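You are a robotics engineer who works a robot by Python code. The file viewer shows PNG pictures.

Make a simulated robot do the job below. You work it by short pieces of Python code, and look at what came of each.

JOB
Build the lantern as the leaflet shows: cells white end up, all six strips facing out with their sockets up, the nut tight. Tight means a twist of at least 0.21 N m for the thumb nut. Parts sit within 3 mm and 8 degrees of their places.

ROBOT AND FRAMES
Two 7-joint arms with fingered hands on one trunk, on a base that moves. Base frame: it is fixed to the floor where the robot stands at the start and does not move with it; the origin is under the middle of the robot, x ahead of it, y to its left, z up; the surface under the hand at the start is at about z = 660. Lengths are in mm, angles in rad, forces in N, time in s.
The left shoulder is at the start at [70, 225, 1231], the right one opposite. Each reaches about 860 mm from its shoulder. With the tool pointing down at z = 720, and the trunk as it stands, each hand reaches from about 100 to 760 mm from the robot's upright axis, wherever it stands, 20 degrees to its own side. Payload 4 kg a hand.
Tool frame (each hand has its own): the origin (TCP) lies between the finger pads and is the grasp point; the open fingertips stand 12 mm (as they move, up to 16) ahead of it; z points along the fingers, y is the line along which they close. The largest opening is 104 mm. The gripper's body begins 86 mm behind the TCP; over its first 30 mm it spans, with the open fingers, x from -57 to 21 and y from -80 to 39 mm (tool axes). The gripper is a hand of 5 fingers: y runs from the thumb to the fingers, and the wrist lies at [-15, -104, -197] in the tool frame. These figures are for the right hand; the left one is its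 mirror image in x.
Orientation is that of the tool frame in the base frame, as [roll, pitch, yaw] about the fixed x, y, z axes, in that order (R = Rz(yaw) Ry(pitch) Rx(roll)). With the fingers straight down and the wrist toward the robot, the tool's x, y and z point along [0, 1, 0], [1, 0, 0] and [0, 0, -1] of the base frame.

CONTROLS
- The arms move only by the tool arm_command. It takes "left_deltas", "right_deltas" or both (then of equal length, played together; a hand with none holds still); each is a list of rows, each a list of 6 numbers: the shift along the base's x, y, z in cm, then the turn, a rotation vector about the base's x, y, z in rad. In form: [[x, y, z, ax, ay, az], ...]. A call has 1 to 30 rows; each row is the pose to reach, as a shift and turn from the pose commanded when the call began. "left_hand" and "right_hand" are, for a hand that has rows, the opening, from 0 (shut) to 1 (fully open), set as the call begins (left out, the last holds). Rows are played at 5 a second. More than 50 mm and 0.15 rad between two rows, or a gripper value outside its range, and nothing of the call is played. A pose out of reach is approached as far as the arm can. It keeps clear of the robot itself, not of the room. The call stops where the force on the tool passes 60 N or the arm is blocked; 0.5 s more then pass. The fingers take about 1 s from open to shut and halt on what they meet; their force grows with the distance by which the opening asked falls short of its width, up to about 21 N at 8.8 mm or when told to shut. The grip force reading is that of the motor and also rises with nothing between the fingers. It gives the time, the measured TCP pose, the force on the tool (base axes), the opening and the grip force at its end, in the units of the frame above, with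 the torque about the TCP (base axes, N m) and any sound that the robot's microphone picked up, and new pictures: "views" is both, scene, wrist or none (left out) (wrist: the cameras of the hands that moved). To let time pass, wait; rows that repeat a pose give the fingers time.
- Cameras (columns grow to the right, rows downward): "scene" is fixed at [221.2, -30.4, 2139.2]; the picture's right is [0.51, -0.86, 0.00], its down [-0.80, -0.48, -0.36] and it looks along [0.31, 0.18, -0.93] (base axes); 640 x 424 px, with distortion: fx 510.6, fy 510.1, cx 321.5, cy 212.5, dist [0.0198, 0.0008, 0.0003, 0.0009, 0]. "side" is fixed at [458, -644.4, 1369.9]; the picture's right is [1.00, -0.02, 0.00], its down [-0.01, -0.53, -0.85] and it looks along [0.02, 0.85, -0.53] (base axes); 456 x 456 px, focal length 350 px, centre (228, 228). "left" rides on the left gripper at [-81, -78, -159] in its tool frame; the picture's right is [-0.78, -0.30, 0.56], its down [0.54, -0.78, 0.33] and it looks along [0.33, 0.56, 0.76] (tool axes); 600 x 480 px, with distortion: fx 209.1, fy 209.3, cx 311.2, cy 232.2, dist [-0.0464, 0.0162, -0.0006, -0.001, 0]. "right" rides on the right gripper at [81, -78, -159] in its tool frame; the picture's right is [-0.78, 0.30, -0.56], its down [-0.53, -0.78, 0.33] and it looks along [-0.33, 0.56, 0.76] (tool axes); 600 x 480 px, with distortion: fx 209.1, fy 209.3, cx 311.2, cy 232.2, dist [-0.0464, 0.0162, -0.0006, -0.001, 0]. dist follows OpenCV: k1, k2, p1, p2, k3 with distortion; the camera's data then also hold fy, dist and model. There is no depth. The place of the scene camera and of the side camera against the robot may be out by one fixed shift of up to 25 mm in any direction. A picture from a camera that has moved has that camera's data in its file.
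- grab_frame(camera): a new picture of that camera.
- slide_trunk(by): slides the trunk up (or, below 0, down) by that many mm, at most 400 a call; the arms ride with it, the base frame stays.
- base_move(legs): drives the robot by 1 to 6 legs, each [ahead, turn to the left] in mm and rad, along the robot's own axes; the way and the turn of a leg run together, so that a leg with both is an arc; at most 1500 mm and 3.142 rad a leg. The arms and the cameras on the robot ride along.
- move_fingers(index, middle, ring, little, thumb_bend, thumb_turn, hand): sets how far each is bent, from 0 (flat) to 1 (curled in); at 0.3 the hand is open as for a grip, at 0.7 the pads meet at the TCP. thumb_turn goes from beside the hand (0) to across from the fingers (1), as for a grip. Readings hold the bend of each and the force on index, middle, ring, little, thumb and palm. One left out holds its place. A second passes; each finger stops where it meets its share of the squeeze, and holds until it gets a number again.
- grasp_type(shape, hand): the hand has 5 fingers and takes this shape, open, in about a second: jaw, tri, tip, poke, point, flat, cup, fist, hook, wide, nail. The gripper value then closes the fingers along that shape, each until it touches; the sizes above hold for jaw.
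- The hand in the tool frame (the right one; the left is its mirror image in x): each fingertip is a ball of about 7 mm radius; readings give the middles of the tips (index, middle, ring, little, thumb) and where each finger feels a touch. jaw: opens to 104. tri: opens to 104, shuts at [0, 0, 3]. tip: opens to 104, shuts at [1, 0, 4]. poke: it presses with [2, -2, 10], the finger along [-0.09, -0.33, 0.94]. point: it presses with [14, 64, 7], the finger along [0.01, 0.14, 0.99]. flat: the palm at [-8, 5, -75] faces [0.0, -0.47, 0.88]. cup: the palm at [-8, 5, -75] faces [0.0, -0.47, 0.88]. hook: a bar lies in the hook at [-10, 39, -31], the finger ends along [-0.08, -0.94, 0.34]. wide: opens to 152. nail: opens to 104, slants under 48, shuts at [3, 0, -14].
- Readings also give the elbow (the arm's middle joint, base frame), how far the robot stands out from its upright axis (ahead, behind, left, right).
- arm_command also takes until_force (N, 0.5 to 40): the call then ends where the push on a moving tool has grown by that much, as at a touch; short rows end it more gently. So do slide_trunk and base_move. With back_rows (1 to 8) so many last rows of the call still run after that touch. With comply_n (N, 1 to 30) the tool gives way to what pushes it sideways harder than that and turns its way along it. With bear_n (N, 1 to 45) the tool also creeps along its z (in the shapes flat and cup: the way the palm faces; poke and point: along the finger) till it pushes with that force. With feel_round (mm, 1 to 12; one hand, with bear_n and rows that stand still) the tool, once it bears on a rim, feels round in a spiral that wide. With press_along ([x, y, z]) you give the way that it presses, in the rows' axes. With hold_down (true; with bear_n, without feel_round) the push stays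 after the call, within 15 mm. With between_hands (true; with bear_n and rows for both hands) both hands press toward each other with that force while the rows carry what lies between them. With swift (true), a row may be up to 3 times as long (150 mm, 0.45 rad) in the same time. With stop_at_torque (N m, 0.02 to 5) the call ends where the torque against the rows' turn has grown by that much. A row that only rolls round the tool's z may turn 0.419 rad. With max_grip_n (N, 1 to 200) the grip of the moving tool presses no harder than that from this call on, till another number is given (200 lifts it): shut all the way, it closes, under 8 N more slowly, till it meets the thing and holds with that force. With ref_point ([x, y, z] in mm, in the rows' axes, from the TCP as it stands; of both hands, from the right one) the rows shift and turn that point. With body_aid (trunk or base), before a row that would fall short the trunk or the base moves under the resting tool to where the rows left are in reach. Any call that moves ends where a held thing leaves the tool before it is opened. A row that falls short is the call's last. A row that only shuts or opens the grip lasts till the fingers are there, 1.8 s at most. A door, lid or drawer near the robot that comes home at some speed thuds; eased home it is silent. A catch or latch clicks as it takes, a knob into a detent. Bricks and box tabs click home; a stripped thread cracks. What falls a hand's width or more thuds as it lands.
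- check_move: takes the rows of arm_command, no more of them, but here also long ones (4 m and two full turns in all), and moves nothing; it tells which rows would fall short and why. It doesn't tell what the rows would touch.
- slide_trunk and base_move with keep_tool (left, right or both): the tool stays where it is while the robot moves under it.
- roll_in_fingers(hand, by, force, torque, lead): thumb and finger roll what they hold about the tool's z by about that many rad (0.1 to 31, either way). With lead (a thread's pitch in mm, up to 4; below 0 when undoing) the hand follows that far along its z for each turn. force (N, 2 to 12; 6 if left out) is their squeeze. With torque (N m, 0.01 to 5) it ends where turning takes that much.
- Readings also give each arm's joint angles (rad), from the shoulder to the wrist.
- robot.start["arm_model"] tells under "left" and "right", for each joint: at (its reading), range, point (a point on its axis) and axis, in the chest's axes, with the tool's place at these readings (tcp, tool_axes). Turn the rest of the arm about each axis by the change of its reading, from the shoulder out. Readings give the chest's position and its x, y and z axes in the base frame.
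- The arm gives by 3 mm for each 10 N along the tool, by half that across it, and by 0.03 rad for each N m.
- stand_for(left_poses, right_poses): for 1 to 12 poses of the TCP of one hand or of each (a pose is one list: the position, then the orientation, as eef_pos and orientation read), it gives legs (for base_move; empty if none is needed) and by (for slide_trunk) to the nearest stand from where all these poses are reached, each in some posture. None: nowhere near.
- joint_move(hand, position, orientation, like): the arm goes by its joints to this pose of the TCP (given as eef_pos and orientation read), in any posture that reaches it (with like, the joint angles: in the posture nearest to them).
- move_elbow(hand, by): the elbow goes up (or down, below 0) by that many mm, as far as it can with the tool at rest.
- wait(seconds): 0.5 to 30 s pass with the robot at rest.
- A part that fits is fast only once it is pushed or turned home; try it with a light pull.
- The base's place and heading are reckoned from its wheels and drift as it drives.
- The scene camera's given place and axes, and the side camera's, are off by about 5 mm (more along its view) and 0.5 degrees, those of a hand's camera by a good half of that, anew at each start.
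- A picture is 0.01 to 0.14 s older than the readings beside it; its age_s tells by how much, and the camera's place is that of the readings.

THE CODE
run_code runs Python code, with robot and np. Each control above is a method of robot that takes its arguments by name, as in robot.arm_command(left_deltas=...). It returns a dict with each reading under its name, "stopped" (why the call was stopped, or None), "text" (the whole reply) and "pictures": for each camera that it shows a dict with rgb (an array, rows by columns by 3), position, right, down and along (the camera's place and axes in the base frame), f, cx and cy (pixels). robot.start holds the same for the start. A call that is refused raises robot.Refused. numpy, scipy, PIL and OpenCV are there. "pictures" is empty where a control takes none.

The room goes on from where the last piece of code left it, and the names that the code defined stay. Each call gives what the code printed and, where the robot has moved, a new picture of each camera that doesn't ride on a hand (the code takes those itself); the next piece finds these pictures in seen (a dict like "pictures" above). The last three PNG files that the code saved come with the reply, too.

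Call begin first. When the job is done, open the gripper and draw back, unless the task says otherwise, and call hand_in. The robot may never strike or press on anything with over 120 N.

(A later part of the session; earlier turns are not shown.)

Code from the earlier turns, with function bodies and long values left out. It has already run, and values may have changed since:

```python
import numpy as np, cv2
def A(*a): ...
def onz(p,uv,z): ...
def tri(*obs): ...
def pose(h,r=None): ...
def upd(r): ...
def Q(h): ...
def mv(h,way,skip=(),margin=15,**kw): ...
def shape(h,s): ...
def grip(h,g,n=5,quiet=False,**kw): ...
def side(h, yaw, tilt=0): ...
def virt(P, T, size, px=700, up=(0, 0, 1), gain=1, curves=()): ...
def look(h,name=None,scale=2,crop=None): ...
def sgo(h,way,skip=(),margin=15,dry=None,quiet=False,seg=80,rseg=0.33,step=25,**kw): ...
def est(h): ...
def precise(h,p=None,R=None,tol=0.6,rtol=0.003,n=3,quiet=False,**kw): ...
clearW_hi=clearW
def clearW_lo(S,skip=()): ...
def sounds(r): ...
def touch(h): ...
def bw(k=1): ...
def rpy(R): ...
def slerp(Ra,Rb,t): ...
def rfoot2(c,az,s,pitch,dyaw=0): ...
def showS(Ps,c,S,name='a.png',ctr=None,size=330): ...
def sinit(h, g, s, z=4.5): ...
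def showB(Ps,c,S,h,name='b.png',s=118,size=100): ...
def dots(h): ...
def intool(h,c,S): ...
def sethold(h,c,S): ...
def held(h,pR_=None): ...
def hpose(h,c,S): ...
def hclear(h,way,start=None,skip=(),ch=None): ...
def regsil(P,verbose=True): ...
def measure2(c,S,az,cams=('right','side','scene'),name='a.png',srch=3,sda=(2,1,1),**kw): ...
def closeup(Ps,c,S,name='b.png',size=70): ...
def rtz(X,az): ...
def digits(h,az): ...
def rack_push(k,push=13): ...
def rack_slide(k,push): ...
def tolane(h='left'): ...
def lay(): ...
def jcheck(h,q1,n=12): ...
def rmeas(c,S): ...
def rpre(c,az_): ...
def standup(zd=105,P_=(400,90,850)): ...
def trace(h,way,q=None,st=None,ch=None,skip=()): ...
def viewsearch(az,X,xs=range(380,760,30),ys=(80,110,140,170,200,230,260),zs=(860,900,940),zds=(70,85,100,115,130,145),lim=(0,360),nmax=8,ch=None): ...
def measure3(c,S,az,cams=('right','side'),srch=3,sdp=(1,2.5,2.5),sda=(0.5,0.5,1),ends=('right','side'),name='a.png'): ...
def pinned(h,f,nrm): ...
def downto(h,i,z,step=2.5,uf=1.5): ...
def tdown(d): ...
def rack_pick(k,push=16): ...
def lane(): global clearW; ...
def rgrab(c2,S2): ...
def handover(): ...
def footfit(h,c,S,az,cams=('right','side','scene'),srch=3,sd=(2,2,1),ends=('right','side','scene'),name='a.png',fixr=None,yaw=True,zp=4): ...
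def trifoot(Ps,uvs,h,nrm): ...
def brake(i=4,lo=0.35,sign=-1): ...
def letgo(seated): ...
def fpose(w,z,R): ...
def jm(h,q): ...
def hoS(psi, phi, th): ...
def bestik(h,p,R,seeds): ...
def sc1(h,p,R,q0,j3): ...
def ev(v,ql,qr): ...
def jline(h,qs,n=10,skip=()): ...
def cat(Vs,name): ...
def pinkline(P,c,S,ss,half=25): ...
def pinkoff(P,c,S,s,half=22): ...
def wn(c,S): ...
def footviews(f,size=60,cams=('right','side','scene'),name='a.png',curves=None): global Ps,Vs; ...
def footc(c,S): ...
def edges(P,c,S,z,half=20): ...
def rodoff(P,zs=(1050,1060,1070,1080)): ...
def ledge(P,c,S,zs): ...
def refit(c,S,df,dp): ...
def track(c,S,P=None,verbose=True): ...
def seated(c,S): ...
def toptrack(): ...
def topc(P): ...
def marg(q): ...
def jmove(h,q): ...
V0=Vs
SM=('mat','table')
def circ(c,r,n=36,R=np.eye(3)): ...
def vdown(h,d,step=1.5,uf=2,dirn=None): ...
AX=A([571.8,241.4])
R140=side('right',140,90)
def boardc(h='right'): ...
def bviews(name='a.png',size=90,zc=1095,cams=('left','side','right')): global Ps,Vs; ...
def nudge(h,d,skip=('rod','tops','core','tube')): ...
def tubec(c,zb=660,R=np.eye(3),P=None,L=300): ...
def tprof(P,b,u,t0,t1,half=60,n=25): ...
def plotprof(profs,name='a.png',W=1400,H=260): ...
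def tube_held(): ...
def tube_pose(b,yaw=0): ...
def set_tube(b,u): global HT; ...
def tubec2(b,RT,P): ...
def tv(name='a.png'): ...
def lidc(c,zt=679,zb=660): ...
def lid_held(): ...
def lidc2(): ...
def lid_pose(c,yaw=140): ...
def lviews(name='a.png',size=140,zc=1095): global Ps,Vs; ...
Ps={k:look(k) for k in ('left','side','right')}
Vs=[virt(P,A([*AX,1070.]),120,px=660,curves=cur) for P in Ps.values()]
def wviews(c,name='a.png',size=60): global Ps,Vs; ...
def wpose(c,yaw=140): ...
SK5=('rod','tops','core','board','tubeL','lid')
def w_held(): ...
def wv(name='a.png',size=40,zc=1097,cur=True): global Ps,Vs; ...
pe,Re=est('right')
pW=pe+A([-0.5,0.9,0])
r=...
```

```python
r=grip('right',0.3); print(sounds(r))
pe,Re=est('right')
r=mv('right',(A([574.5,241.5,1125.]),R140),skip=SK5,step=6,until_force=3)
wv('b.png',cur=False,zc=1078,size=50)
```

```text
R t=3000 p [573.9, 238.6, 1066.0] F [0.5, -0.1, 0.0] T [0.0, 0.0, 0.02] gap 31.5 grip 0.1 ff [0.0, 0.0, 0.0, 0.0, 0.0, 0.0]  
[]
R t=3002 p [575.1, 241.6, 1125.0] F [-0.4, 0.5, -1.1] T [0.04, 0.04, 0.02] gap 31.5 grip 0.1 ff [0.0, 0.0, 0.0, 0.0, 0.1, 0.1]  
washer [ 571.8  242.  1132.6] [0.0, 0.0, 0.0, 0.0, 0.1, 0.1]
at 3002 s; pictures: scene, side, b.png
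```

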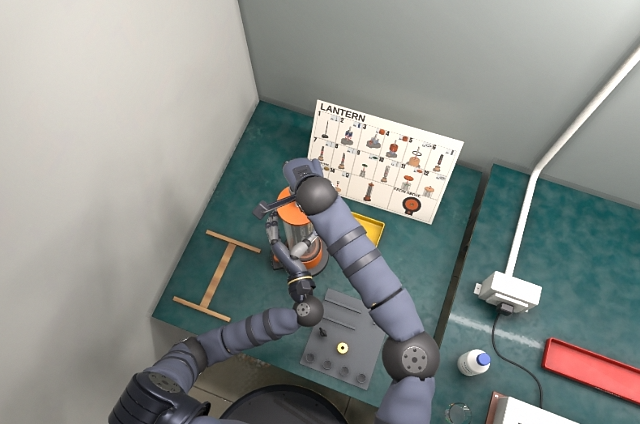

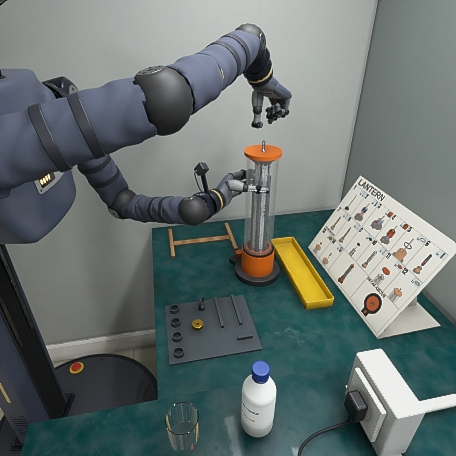

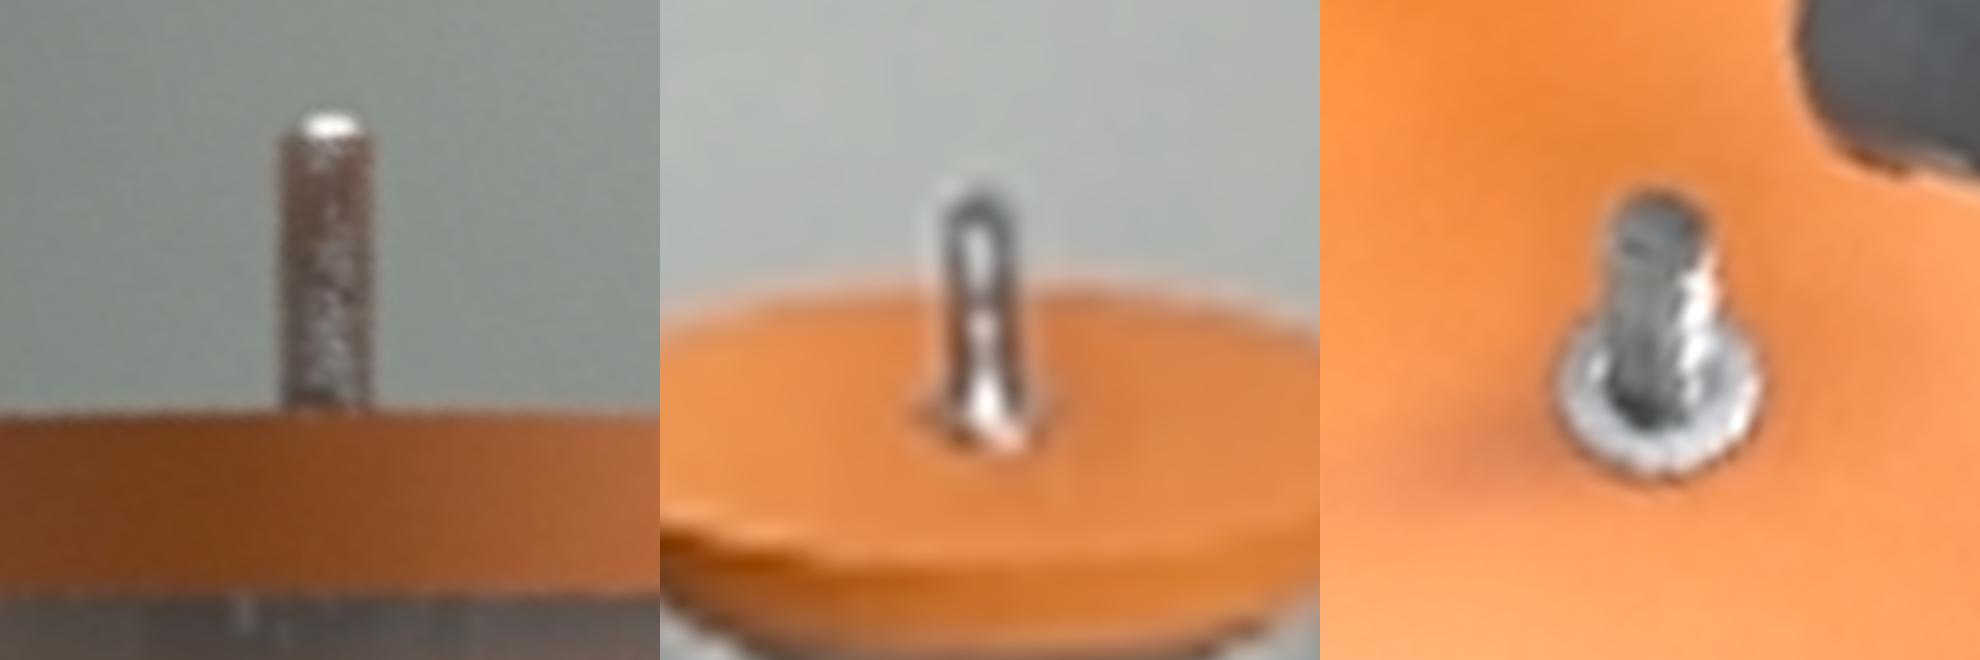

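```python
NT=A([393.0,5.8]); Rn=side('right',125,90)
r=shape('right','tip'); r=grip('right',0.42,max_grip_n=6); print(touch('right')[1])
w=[(A([590,60,1150.]),side('right',135,90)),(A([580,-60,1000.]),side('right',130,90)),(A([540,-70,770.]),side('right',125,90)),(A([*NT,735.]),Rn)]
o=sgo('right',w,dry=(Q('right'),pose('right'),None),skip=SM); print(o[3:])
```

```text
R t=3006 p [575.2, 242.0, 1124.9] F [-0.1, -0.7, -0.4] T [0.0, -0.03, 0.03] gap 44.3 grip 0.0 ff [0.1, 0.0, 0.0, 0.0, 0.0, 0.0]  
[[0.7, 28.4, 4.1], [-9.3, -3.4, -47.9], [-25.4, -7.0, -54.7], [-36.6, -8.0, -60.4], [0.1, -30.5, 3.3]]
dry [393.   6. 735.] (25.5, 'rod') 0 elbow moves [] [ 0.91  0.51 -1.74  1.96  0.23 -1.06  1.19] elbow [ 304. -368. 1006.] arm/body 69 139
((25.5, 'rod'), 0)
at 3006 s; pictures: scene, side
```

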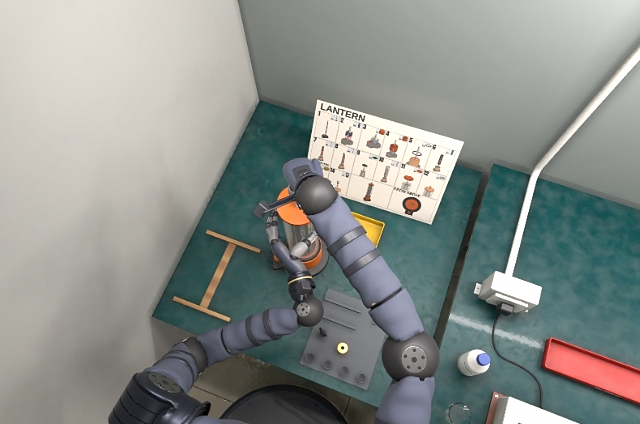

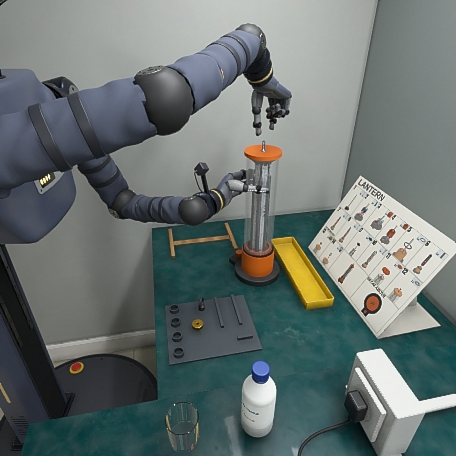

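```python
mv('right',(A([575,241,1150.]),R140),skip=SK5,step=15)
for w_ in w[:3]: sgo('right',[w_],quiet=True)
clearW=clearW_hi
sgo('right',w[3:],skip=SM)
precise('right',A([*NT,705.])-0.5*Rn[:,0]+0.3*Rn[:,1],Rn,skip=SM)
P=look('right'); PN1=P
def poly(c,ph,r=15.6,n=12,R=np.eye(3)): 
    a=np.radians(ph+360/n*np.arange(n)); return A(c)+(R@np.c_[r*np.cos(a),r*np.sin(a),0*a].T).T
V=virt(P,A([*NT,678.]),60,px=900,curves=[poly([*NT,682.8],5),circ([*NT,682.8],4.6,12),poly([*NT,675.8],5)]); 
V2=virt(look('side'),A([*NT,678.]),60,px=900,curves=[poly([*NT,682.8],5),circ([*NT,682.8],4.6,12)])
cat([V,V2],'a.png')
```

```text
R t=3006 p [574.3, 242.5, 1151.8] F [0.3, -0.3, 1.1] T [0.03, -0.01, 0.0] gap 44.3 grip 0.0 ff [0.0, 0.0, 0.0, 0.1, 0.0, 0.0]  
R t=3020 p [392.7, 9.0, 735.6] F [-1.4, 0.2, -0.8] T [0.0, 0.02, 0.02] gap 44.3 grip 0.1 ff [0.0, 0.0, 0.0, 0.1, 0.0, 0.0]  
  q [ 0.918  0.497 -1.754  1.955  0.223 -1.063  1.206] elbow [304.0, -364.7, 1008.2] out [588.0, 270.0, 373.0, 431.0] chest z 1191.2 clear (np.float64(29.73492471578924), 'eye')
precise right 2 [393.5   5.6 705. ] err [-0.96  0.41  0.11] [ 0.22 -0.04  0.24]
at 3023 s; pictures: scene, side, a.png
```

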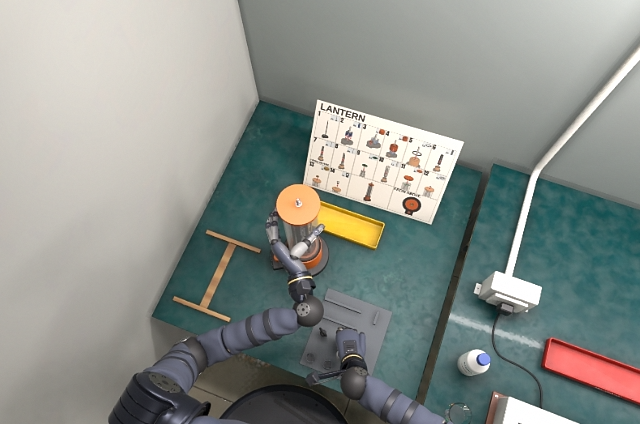

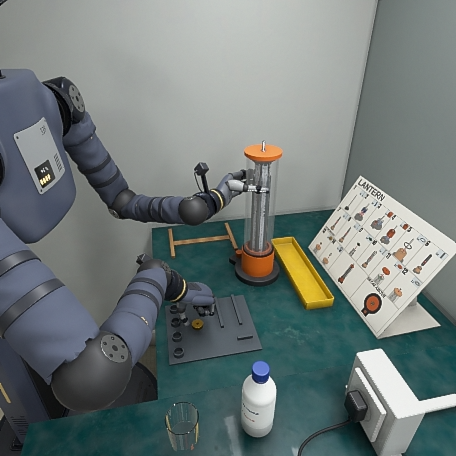

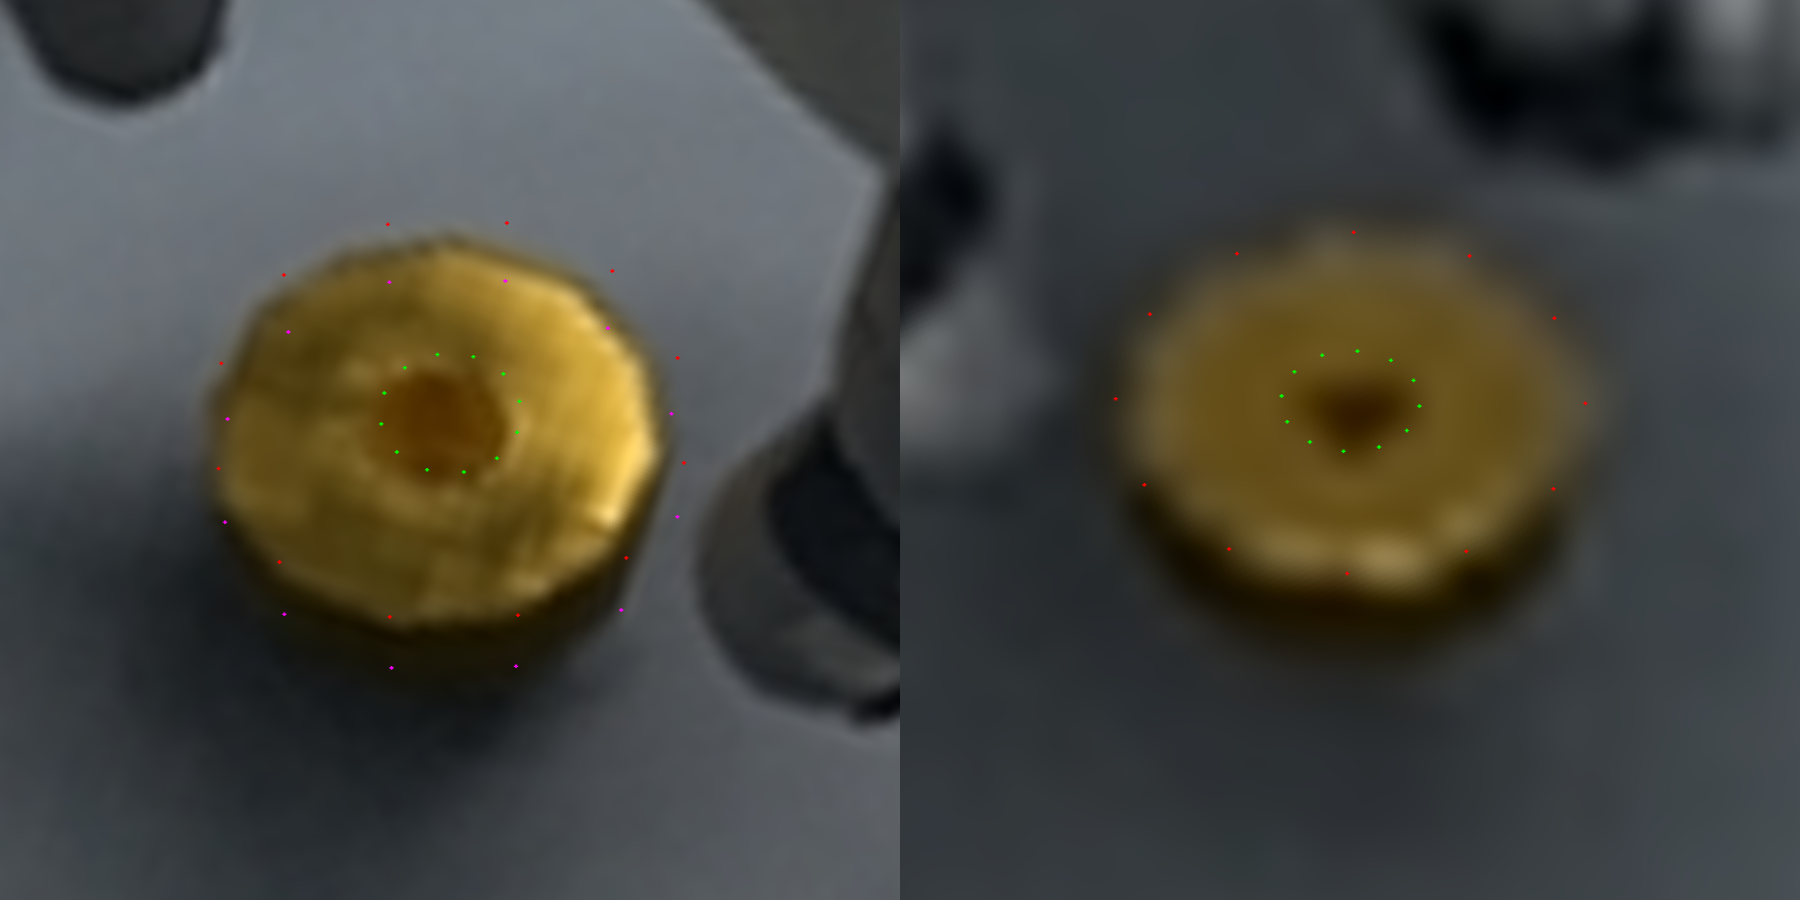

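```python
X,res=tri((V,(437,427)),(V0[1],(296,284))); print(X,res, onz(V,(437,427),681.5))
NT=onz(V,(437,427),681.5)[:2]
pn=A([*NT,0])-0.6*Rn[:,0]+0.6*Rn[:,1]
precise('right',A([*pn[:2],690.]),Rn,skip=SM+('eye',),until_force=3)
precise('right',A([*pn[:2],681.5]),Rn,skip=SM+('eye',),until_force=3,tol=0.4)
print(touch('right'))
r=grip('right',0.0,max_grip_n=6); print(touch('right'))
pe,Re=est('right'); HN=Re.T@(A([*NT,681.5])-pe); print(HN)
r=mv('right',(pe+A([0,0,20.]),Re),skip=SM+('eye',),step=4)
print(touch('right'))
def nut_held():
    pe,Re=est('right'); return pe+Re@HN,Re
c,Re=nut_held()
V=virt(look('right'),c,60,px=900,curves=[poly(c,20,15.3),circ(c,4.6,12),poly(c-[0,0,8],20,15.3)]); 
V2=virt(look('side'),c,60,px=900,curves=[poly(c,20,15.3),circ(c,4.6,12)])
cat([V,V2],'a.png')
```

```text
[393.086   6.499 680.827] [0.2 0.2] [392.82    6.704 681.5  ]
precise right 2 [393.7   6.6 690. ] err [0.19 0.64 0.58] [ 0.11 -0.05 -0.28]
precise right 2 [393.7   6.6 681.5] err [0.12 0.06 0.4 ] [0.08 0.06 0.18]
[[0.0, 0.0, 0.0, 0.0, 0.1, 0.0], [[0.7, 28.4, 4.1], [-9.3, -3.4, -47.9], [-25.4, -7.0, -54.7], [-36.6, -8.0, -60.4], [0.1, -30.5, 3.3]], [[3.6, 5.4, -6.6], None, None, None, [6.1, -9.1, -7.2]]]
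R t=3031 p [394.3, 6.2, 681.5] F [-0.6, 0.1, 0.9] T [-0.04, 0.03, -0.04] gap 25.0 grip 5.6 ff [5.3, 0.0, 0.0, 0.0, 5.1, 0.0]  
[[5.3, 0.0, 0.0, 0.0, 5.1, 0.0], [[1.0, 19.6, 3.7], [-8.2, -3.2, -57.4], [-25.3, -5.3, -64.1], [-35.7, -5.5, -69.7], [0.3, -18.7, 2.6]], [[1.1, 15.3, 4.1], None, None, None, [0.7, -13.4, 3.2]]]
[ 0.916 -0.817  0.105]
R t=3033 p [393.2, 6.2, 701.1] F [0.3, 0.0, 0.8] T [-0.03, 0.0, 0.01] gap 25.0 grip 6.1 ff [5.1, 0.0, 0.0, 0.0, 5.1, 0.0]  
[[5.1, 0.0, 0.0, 0.0, 5.1, 0.0], [[1.0, 19.6, 3.7], [-7.8, -2.0, -59.6], [-25.0, -4.7, -65.3], [-37.3, -6.0, -70.7], [0.3, -18.7, 2.6]], [[-0.1, 14.9, 4.3], None, None, None, [-0.2, -13.1, 3.0]]]
at 3033 s; pictures: scene, side, a.png
```

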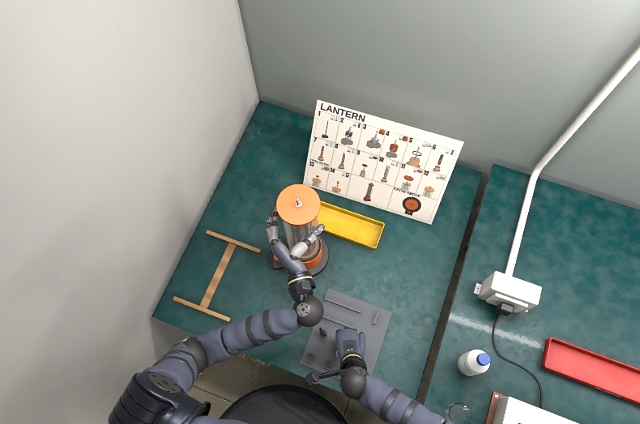

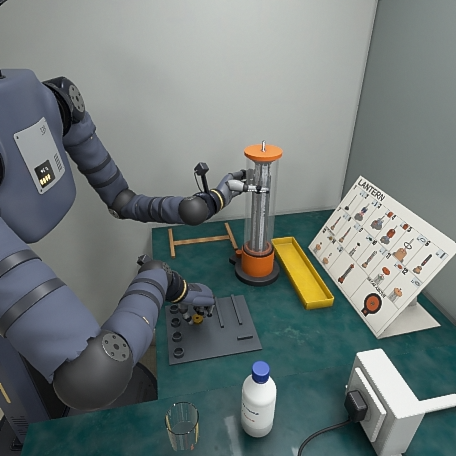

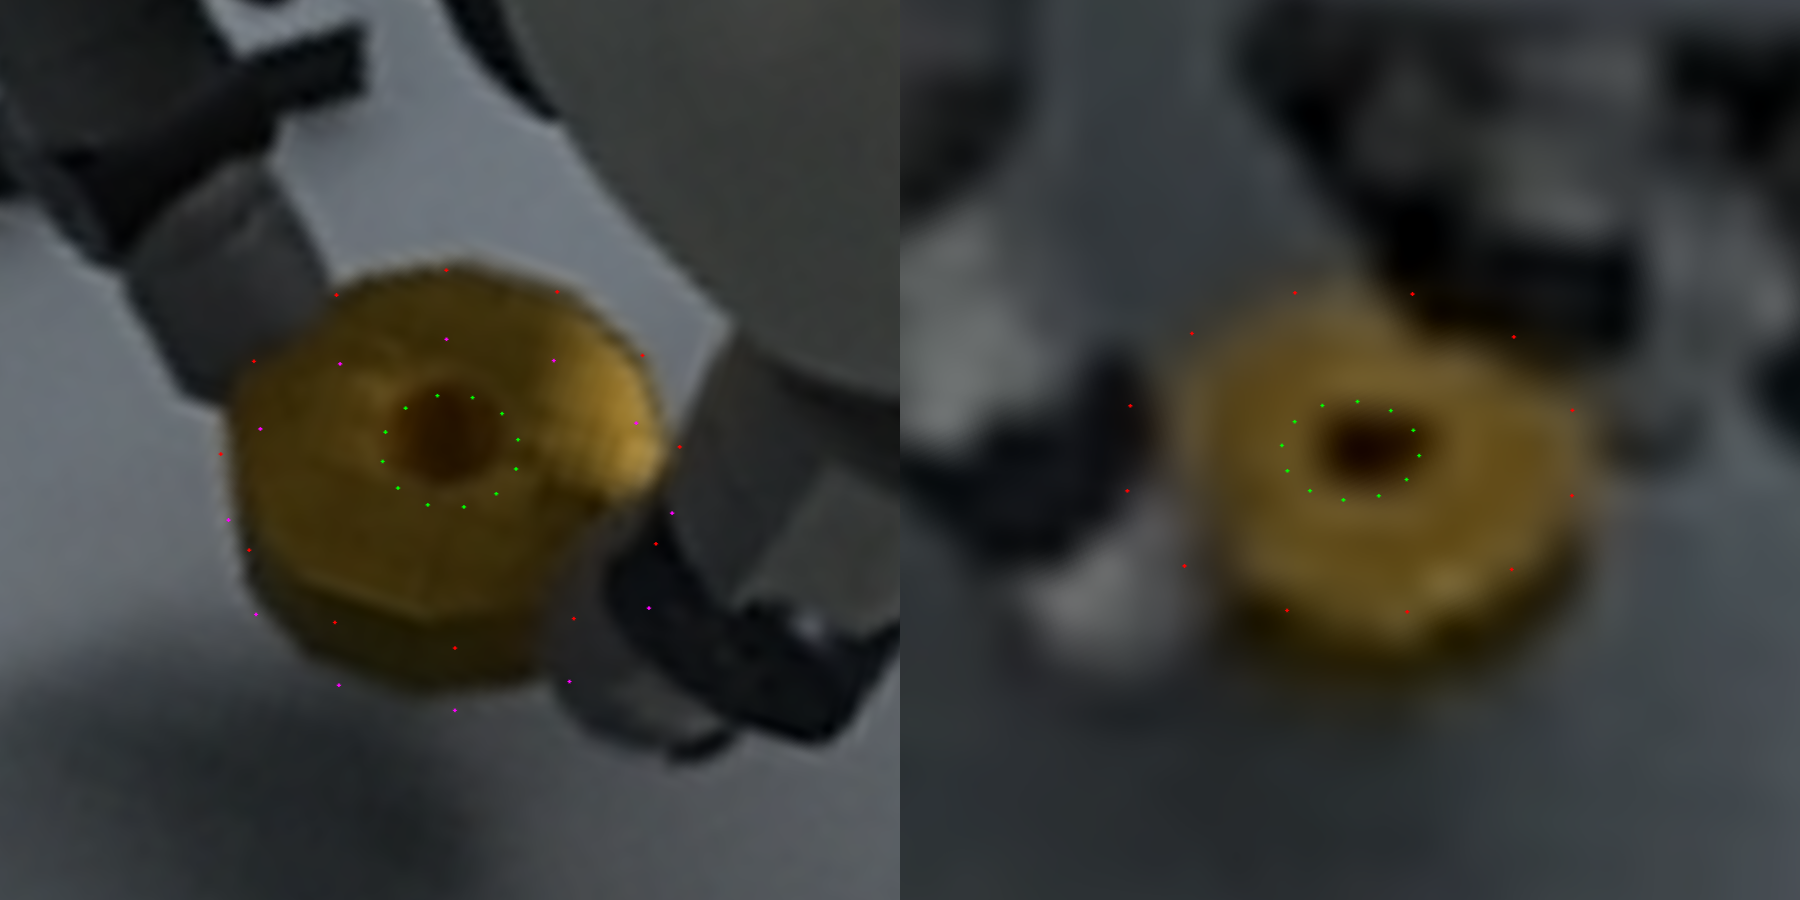

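```python
HN=A([0.3,0.8,0.1])
def npose(c,yaw=140):
    R=side('right',yaw,90); return A(c)-R@HN,R
mv('right',(A([400,0,745.]),Rn),skip=SM+('eye',),step=10)
clearW=clearW_lo
for w_ in [(A([540,-70,780.]),side('right',125,90)),(A([580,-60,1000.]),side('right',130,90)),(A([590,60,1150.]),side('right',135,90))]:
    sgo('right',[w_],step=18,quiet=True,skip=('mat',)); print(touch('right')[0],np.round(Q('right'),2))
sgo('right',[npose([*AX,1145])],step=12,skip=('rod',))
p_,R_=npose([*AX,1117]); mv('right',(p_,R_),skip=SK5,step=6); precise('right',p_,R_,skip=SK5,tol=0.4)
def nv(name='a.png',size=60,zc=1102,cur=False):
    global Ps,Vs
    Ps={k:look(k) for k in ('left','side','right')}
    c,Re=nut_held(); print('nut',np.round(c,1),touch('right')[0])
    cu=[circ(c,15,24,Re),circ(c+14.5*Re[:,2],4.2,12,Re),circ([*AX,1094.5],3.8,12)] if cur else []
    Vs=[virt(P,A([*AX,zc]),size,px=660,curves=cu,gain=1.2) for k,P in Ps.items()]; cat(Vs,name)
nv(); nv('b.png',cur=True)
```

```text
R t=3034 p [398.7, 0.3, 744.9] F [0.3, 0.7, -0.6] T [0.0, 0.01, -0.03] gap 25.5 grip 6.0 ff [4.8, 0.0, 0.1, 0.0, 4.8, 0.0]  
[4.7, 0.0, 0.0, 0.0, 4.6, 0.0] [ 1.19  0.62 -1.74  1.69  0.71 -0.72  0.83]
[4.9, 0.0, 0.0, 0.1, 4.9, 0.1] [ 1.59  0.64 -1.59  1.73  1.3  -0.97  0.49]
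[4.8, 0.0, 0.0, 0.0, 4.7, 0.0] [ 1.83  0.26 -1.46  1.37  1.56 -1.19  0.38]
R t=3052 p [569.6, 240.3, 1146.0] F [0.5, -0.5, -1.1] T [-0.01, 0.01, 0.04] gap 27.0 grip 5.9 ff [4.7, 0.0, 0.1, 0.0, 4.7, 0.0]  
  q [ 1.834 -0.271 -1.445  0.846  1.545 -1.155  0.297] elbow [371.3, -116.1, 1280.0] out [632.0, 270.0, 373.0, 308.0] chest z 1193.1 clear (np.float64(40.957272235801604), 'rod')
R t=3053 p [569.3, 239.9, 1118.4] F [0.4, 0.2, -1.1] T [0.0, 0.0, -0.02] gap 27.0 grip 5.7 ff [4.7, 0.0, 0.0, 0.0, 4.7, 0.1]  
precise right 2 [ 571.5  240.6 1117.1] err [-0.8  -0.22  0.2 ] [-0.02 -0.16 -0.44]
nut [ 571.   241.2 1117.2] [4.8, 0.0, 0.0, 0.1, 4.6, 0.0]
nut [ 571.   241.2 1117.2] [4.8, 0.0, 0.0, 0.1, 4.6, 0.0]
at 3055 s; pictures: scene, side, a.png, b.png
```

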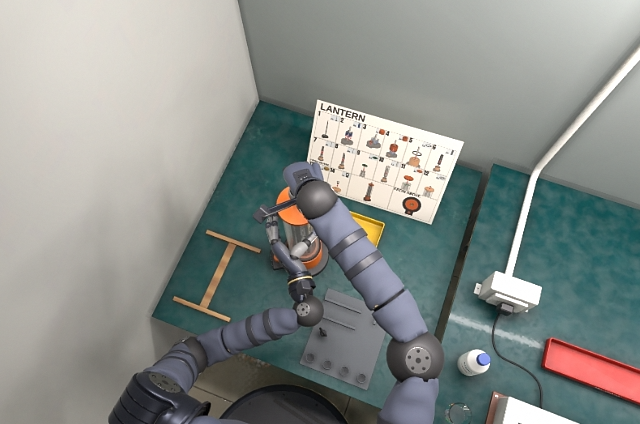

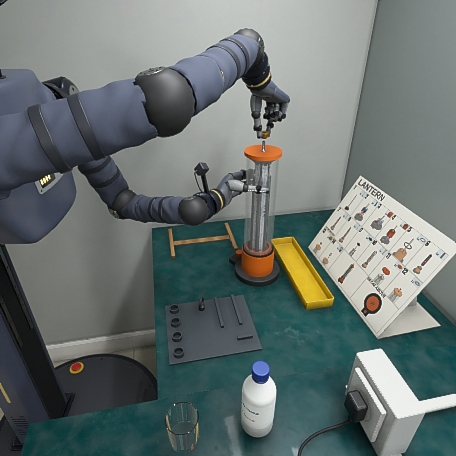

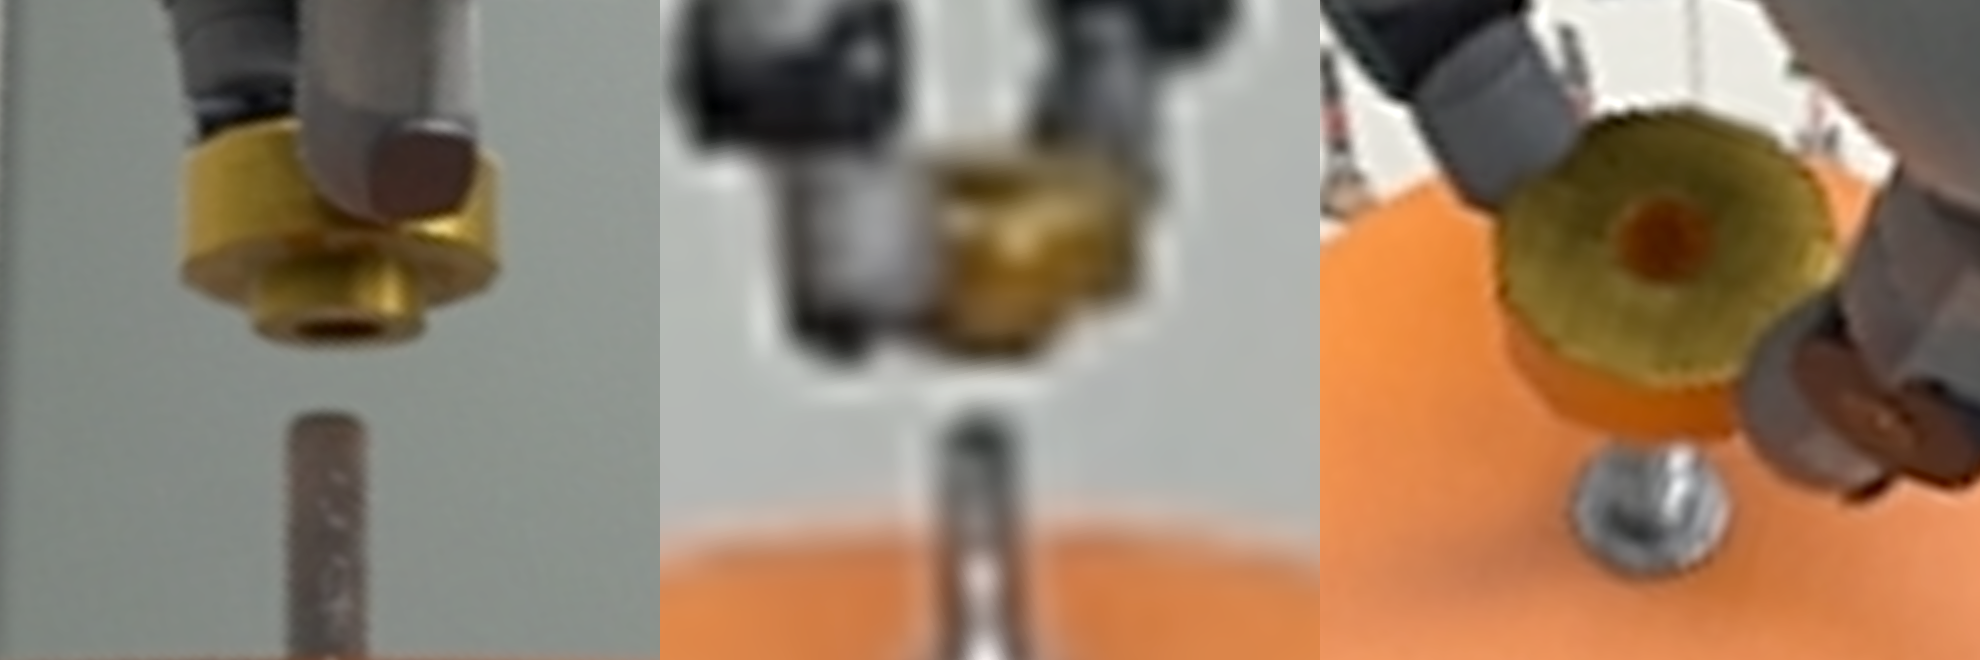

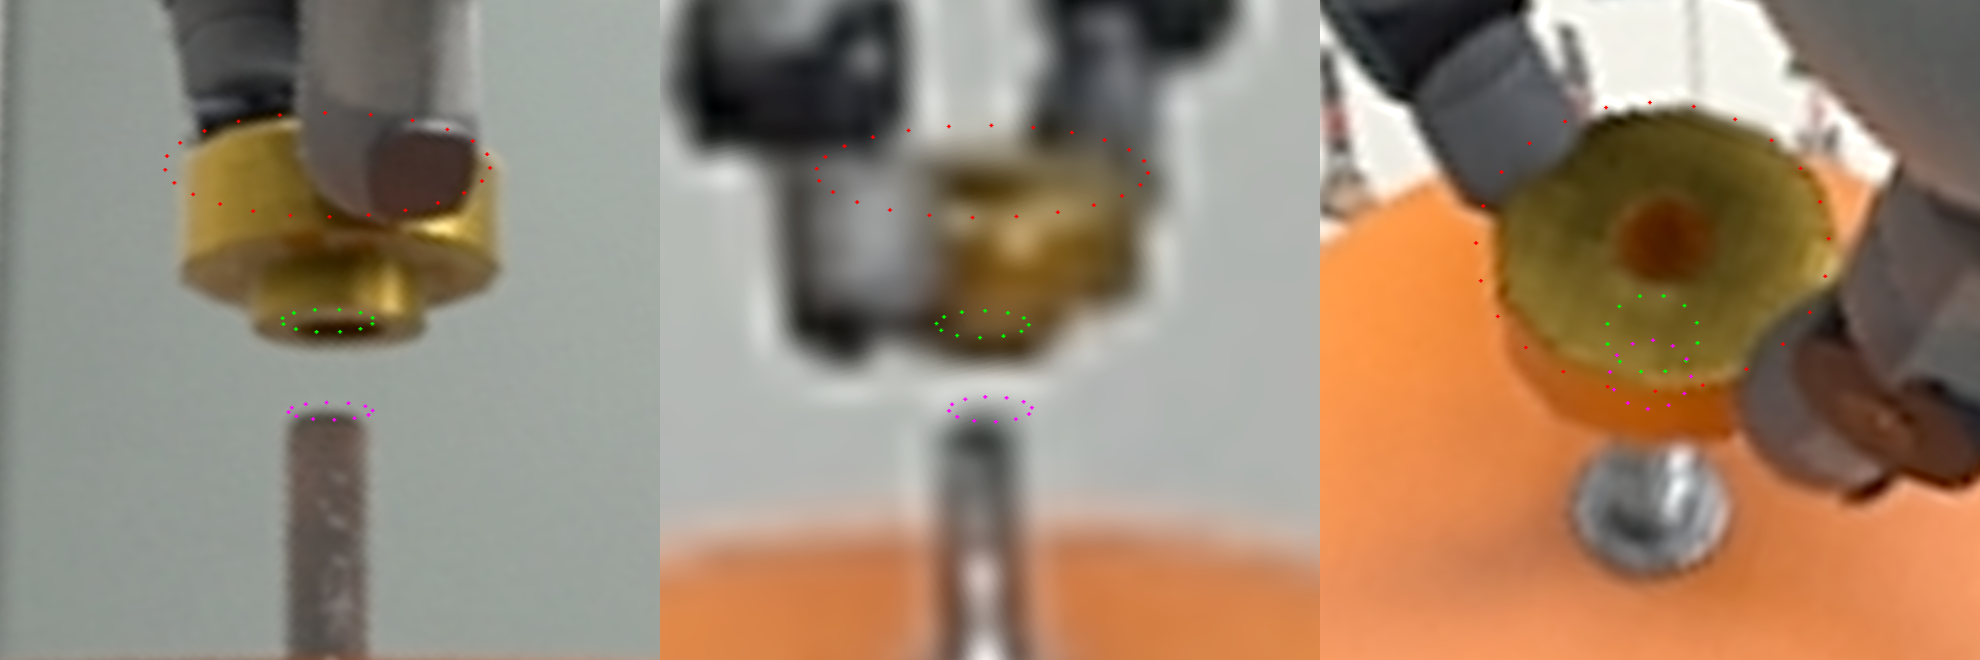

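```python
r=grip('left',0.0,max_grip_n=5); print(touch('left'))
r=robot.wait(seconds=1.0); upd(r); print(r['left_mean force'],r['left_wrist_torque'],touch('left')[0])
pe,Re=est('right'); pN=pe+A([-0.3,1.05,0])
precise('right',pN+A([0,0,-5.]),R140,skip=SK5,tol=0.3,n=4)
nv(zc=1098)
```

```text
L t=3057 p [567.9, 245.6, 978.0] F [-0.1, -0.2, 0.1] T [0.03, -0.03, 0.01] gap 79.4 grip 5.1 ff [2.3, 2.0, 0.8, 0.6, 5.7, 0.1]  
[[2.3, 2.0, 0.8, 0.6, 5.7, 0.1], [[-6.5, 43.8, 3.9], [11.4, 44.0, 4.1], [26.4, 45.3, 0.1], [43.3, 41.5, -12.1], [0.1, -51.8, 2.9]], [[-6.0, 39.2, 1.7], [11.2, 38.9, 3.8], [26.2, 39.4, -1.2], [41.5, 36.3, -9.7], [1.1, -46.1, 2.6]]]
[-0.31, 0.26, -0.16] [0.08, -0.01, 0.03] [2.4, 2.0, 0.8, 0.6, 5.7, 0.0]
precise right 3 [ 570.3  241.5 1112.3] err [-0.32 -0.1   0.22] [ 0.05 -0.06  0.1 ]
nut [ 570.3  242.2 1112.4] [4.7, 0.0, 0.0, 0.0, 4.7, 0.0]
at 3062 s; pictures: scene, side, a.png
```

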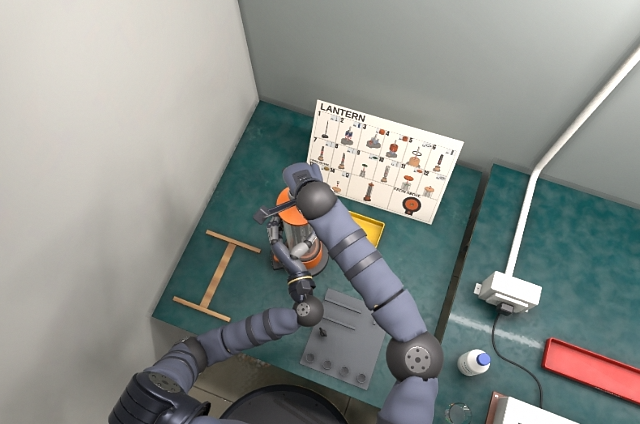

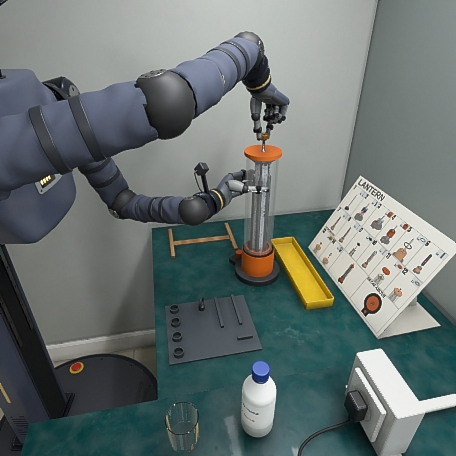

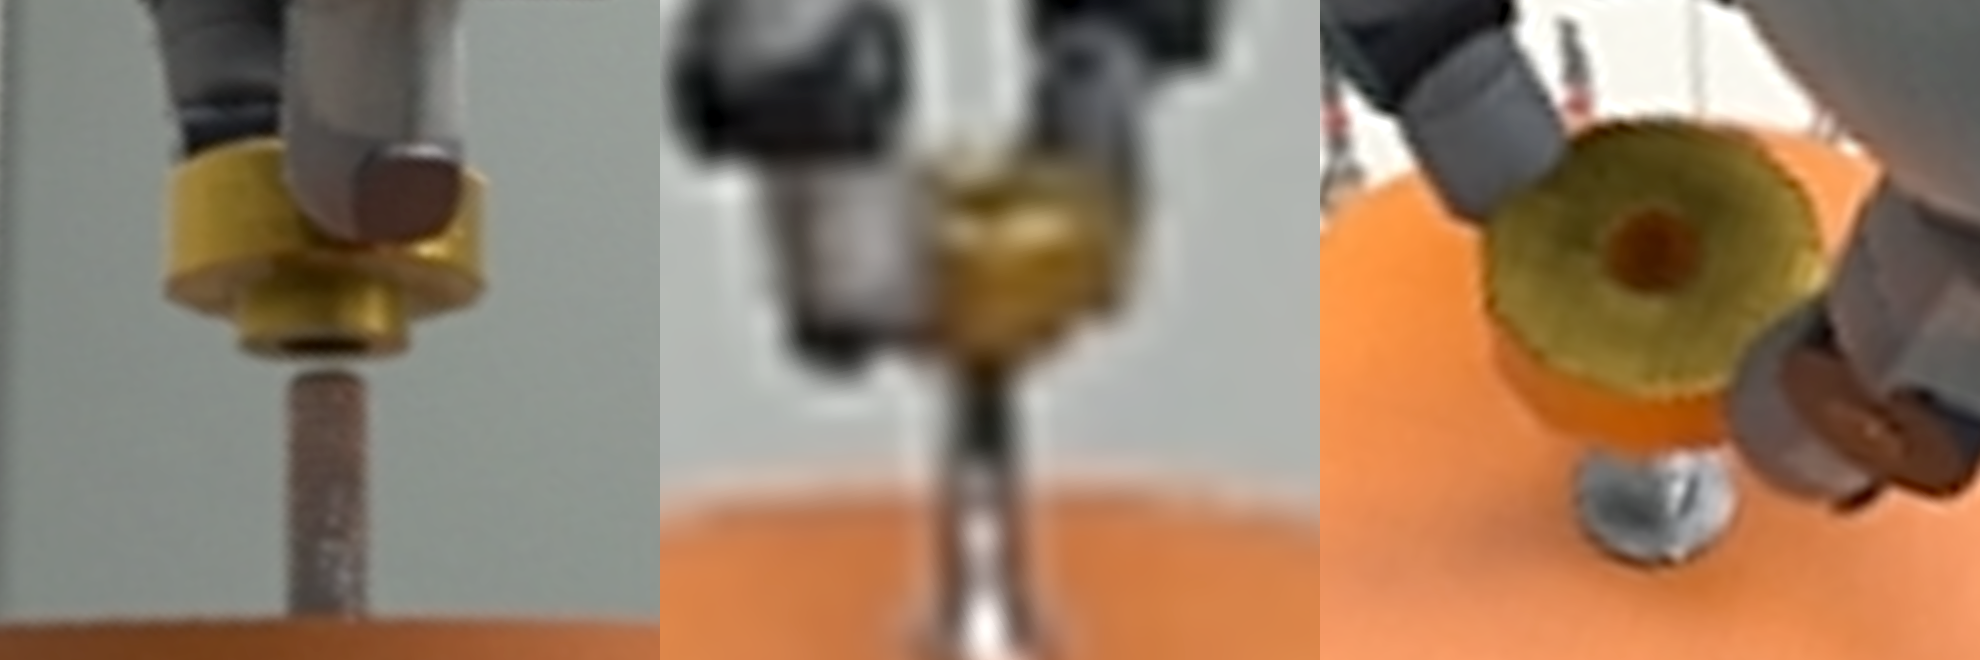

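```python
r=vdown('right',10,step=0.5,uf=2)
r=robot.wait(seconds=0.6); upd(r); print(r['right_mean force'],touch('right'))
nv(zc=1095)
```

```text
vdown [ 571.3  242.  1101.4] F [-0.3, -0.3, -0.4] ff [4.8, 0.1, 0.0, 0.0, 4.6, 0.1] None []
[0.36, -0.24, -0.32] [[5.0, 0.1, 0.0, 0.0, 4.8, 0.1], [[-0.5, 19.2, 3.7], [-7.8, -2.0, -59.6], [-25.5, -3.9, -64.3], [-37.3, -6.0, -70.7], [1.5, -18.3, 2.9]], [[-0.2, 15.1, 3.3], None, None, None, [0.9, -12.9, 2.5]]]
nut [ 572.   242.5 1101.4] [5.0, 0.1, 0.0, 0.0, 4.8, 0.1]
at 3067 s; pictures: scene, side, a.png
```

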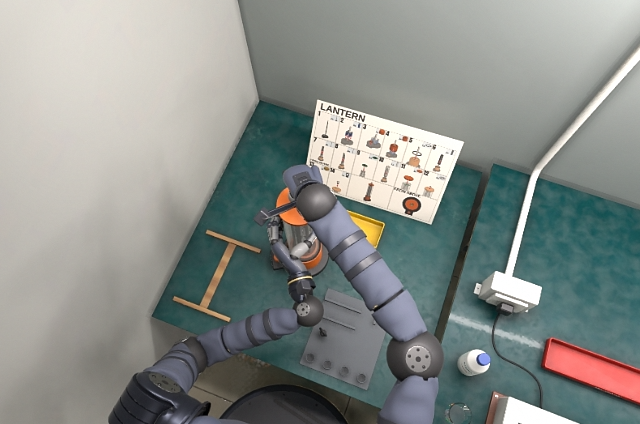

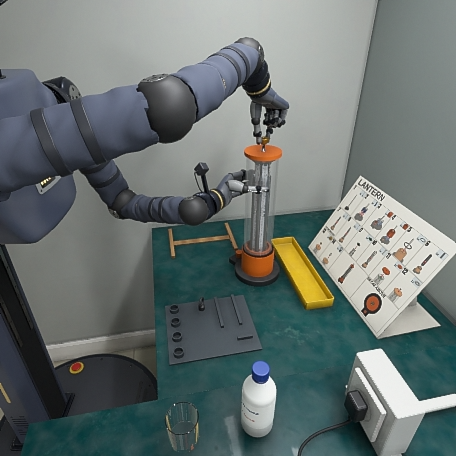

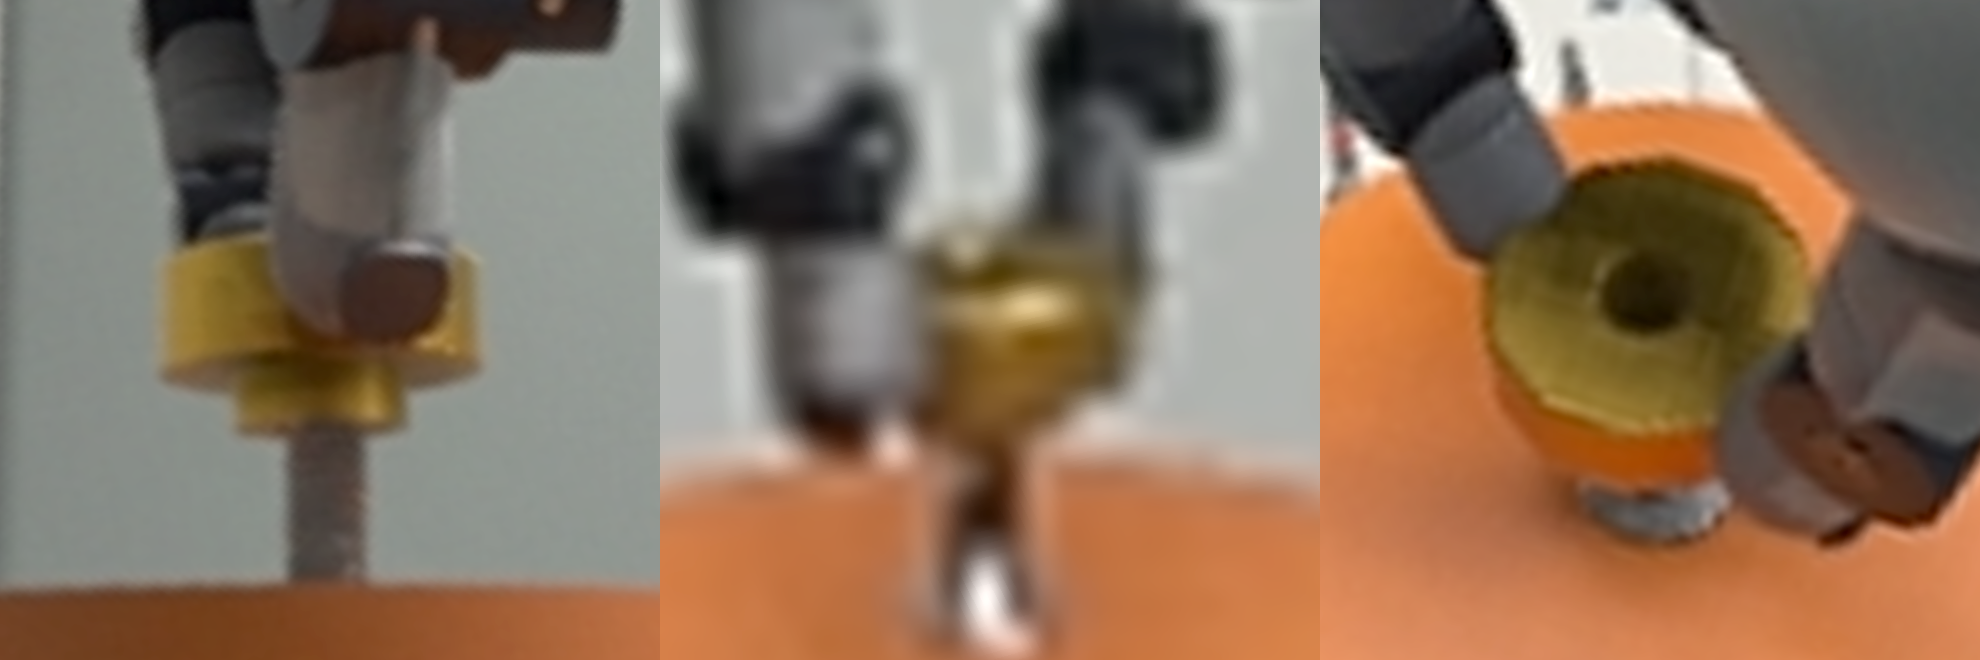

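```python
pe,Re=est('right')
r=mv('right',(A([570.8,241.4,1098.]),R140),skip=SK5,step=0.8,until_force=2); print(r['stopped'])
if not r['stopped']: r=vdown('right',13,step=0.5,uf=2)
r=robot.wait(seconds=0.6); upd(r); print(r['right_mean force'],touch('right'))
nv(zc=1088)
```

```text
R t=3068 p [571.3, 241.6, 1099.6] F [1.3, 1.2, -1.4] T [0.01, -0.02, 0.0] gap 25.4 grip 6.3 ff [5.5, 0.0, 0.0, 0.0, 4.7, 0.1]  
None
vdown [ 572.4  241.6 1089.7] F [-1.1, -0.2, -1.6] ff [4.7, 0.0, 0.1, 0.1, 4.4, 0.0] stopped in row 20 (right hand): the force on the tool changed by as much as was asked; the commanded pose now lies on the row's line, as far along as the tool got []
[-0.12, 0.83, -0.9] [[4.8, 0.0, 0.0, 0.0, 4.5, 0.0], [[-0.2, 20.0, 3.3], [-7.8, -2.0, -59.6], [-25.5, -3.9, -64.3], [-37.3, -6.0, -70.7], [-0.4, -19.0, 3.2]], [[0.7, 15.1, 3.1], None, None, None, [0.1, -13.3, 3.4]]]
nut [ 572.5  242.3 1089.7] [4.8, 0.0, 0.0, 0.0, 4.5, 0.0]
at 3073 s; pictures: scene, side, a.png
```

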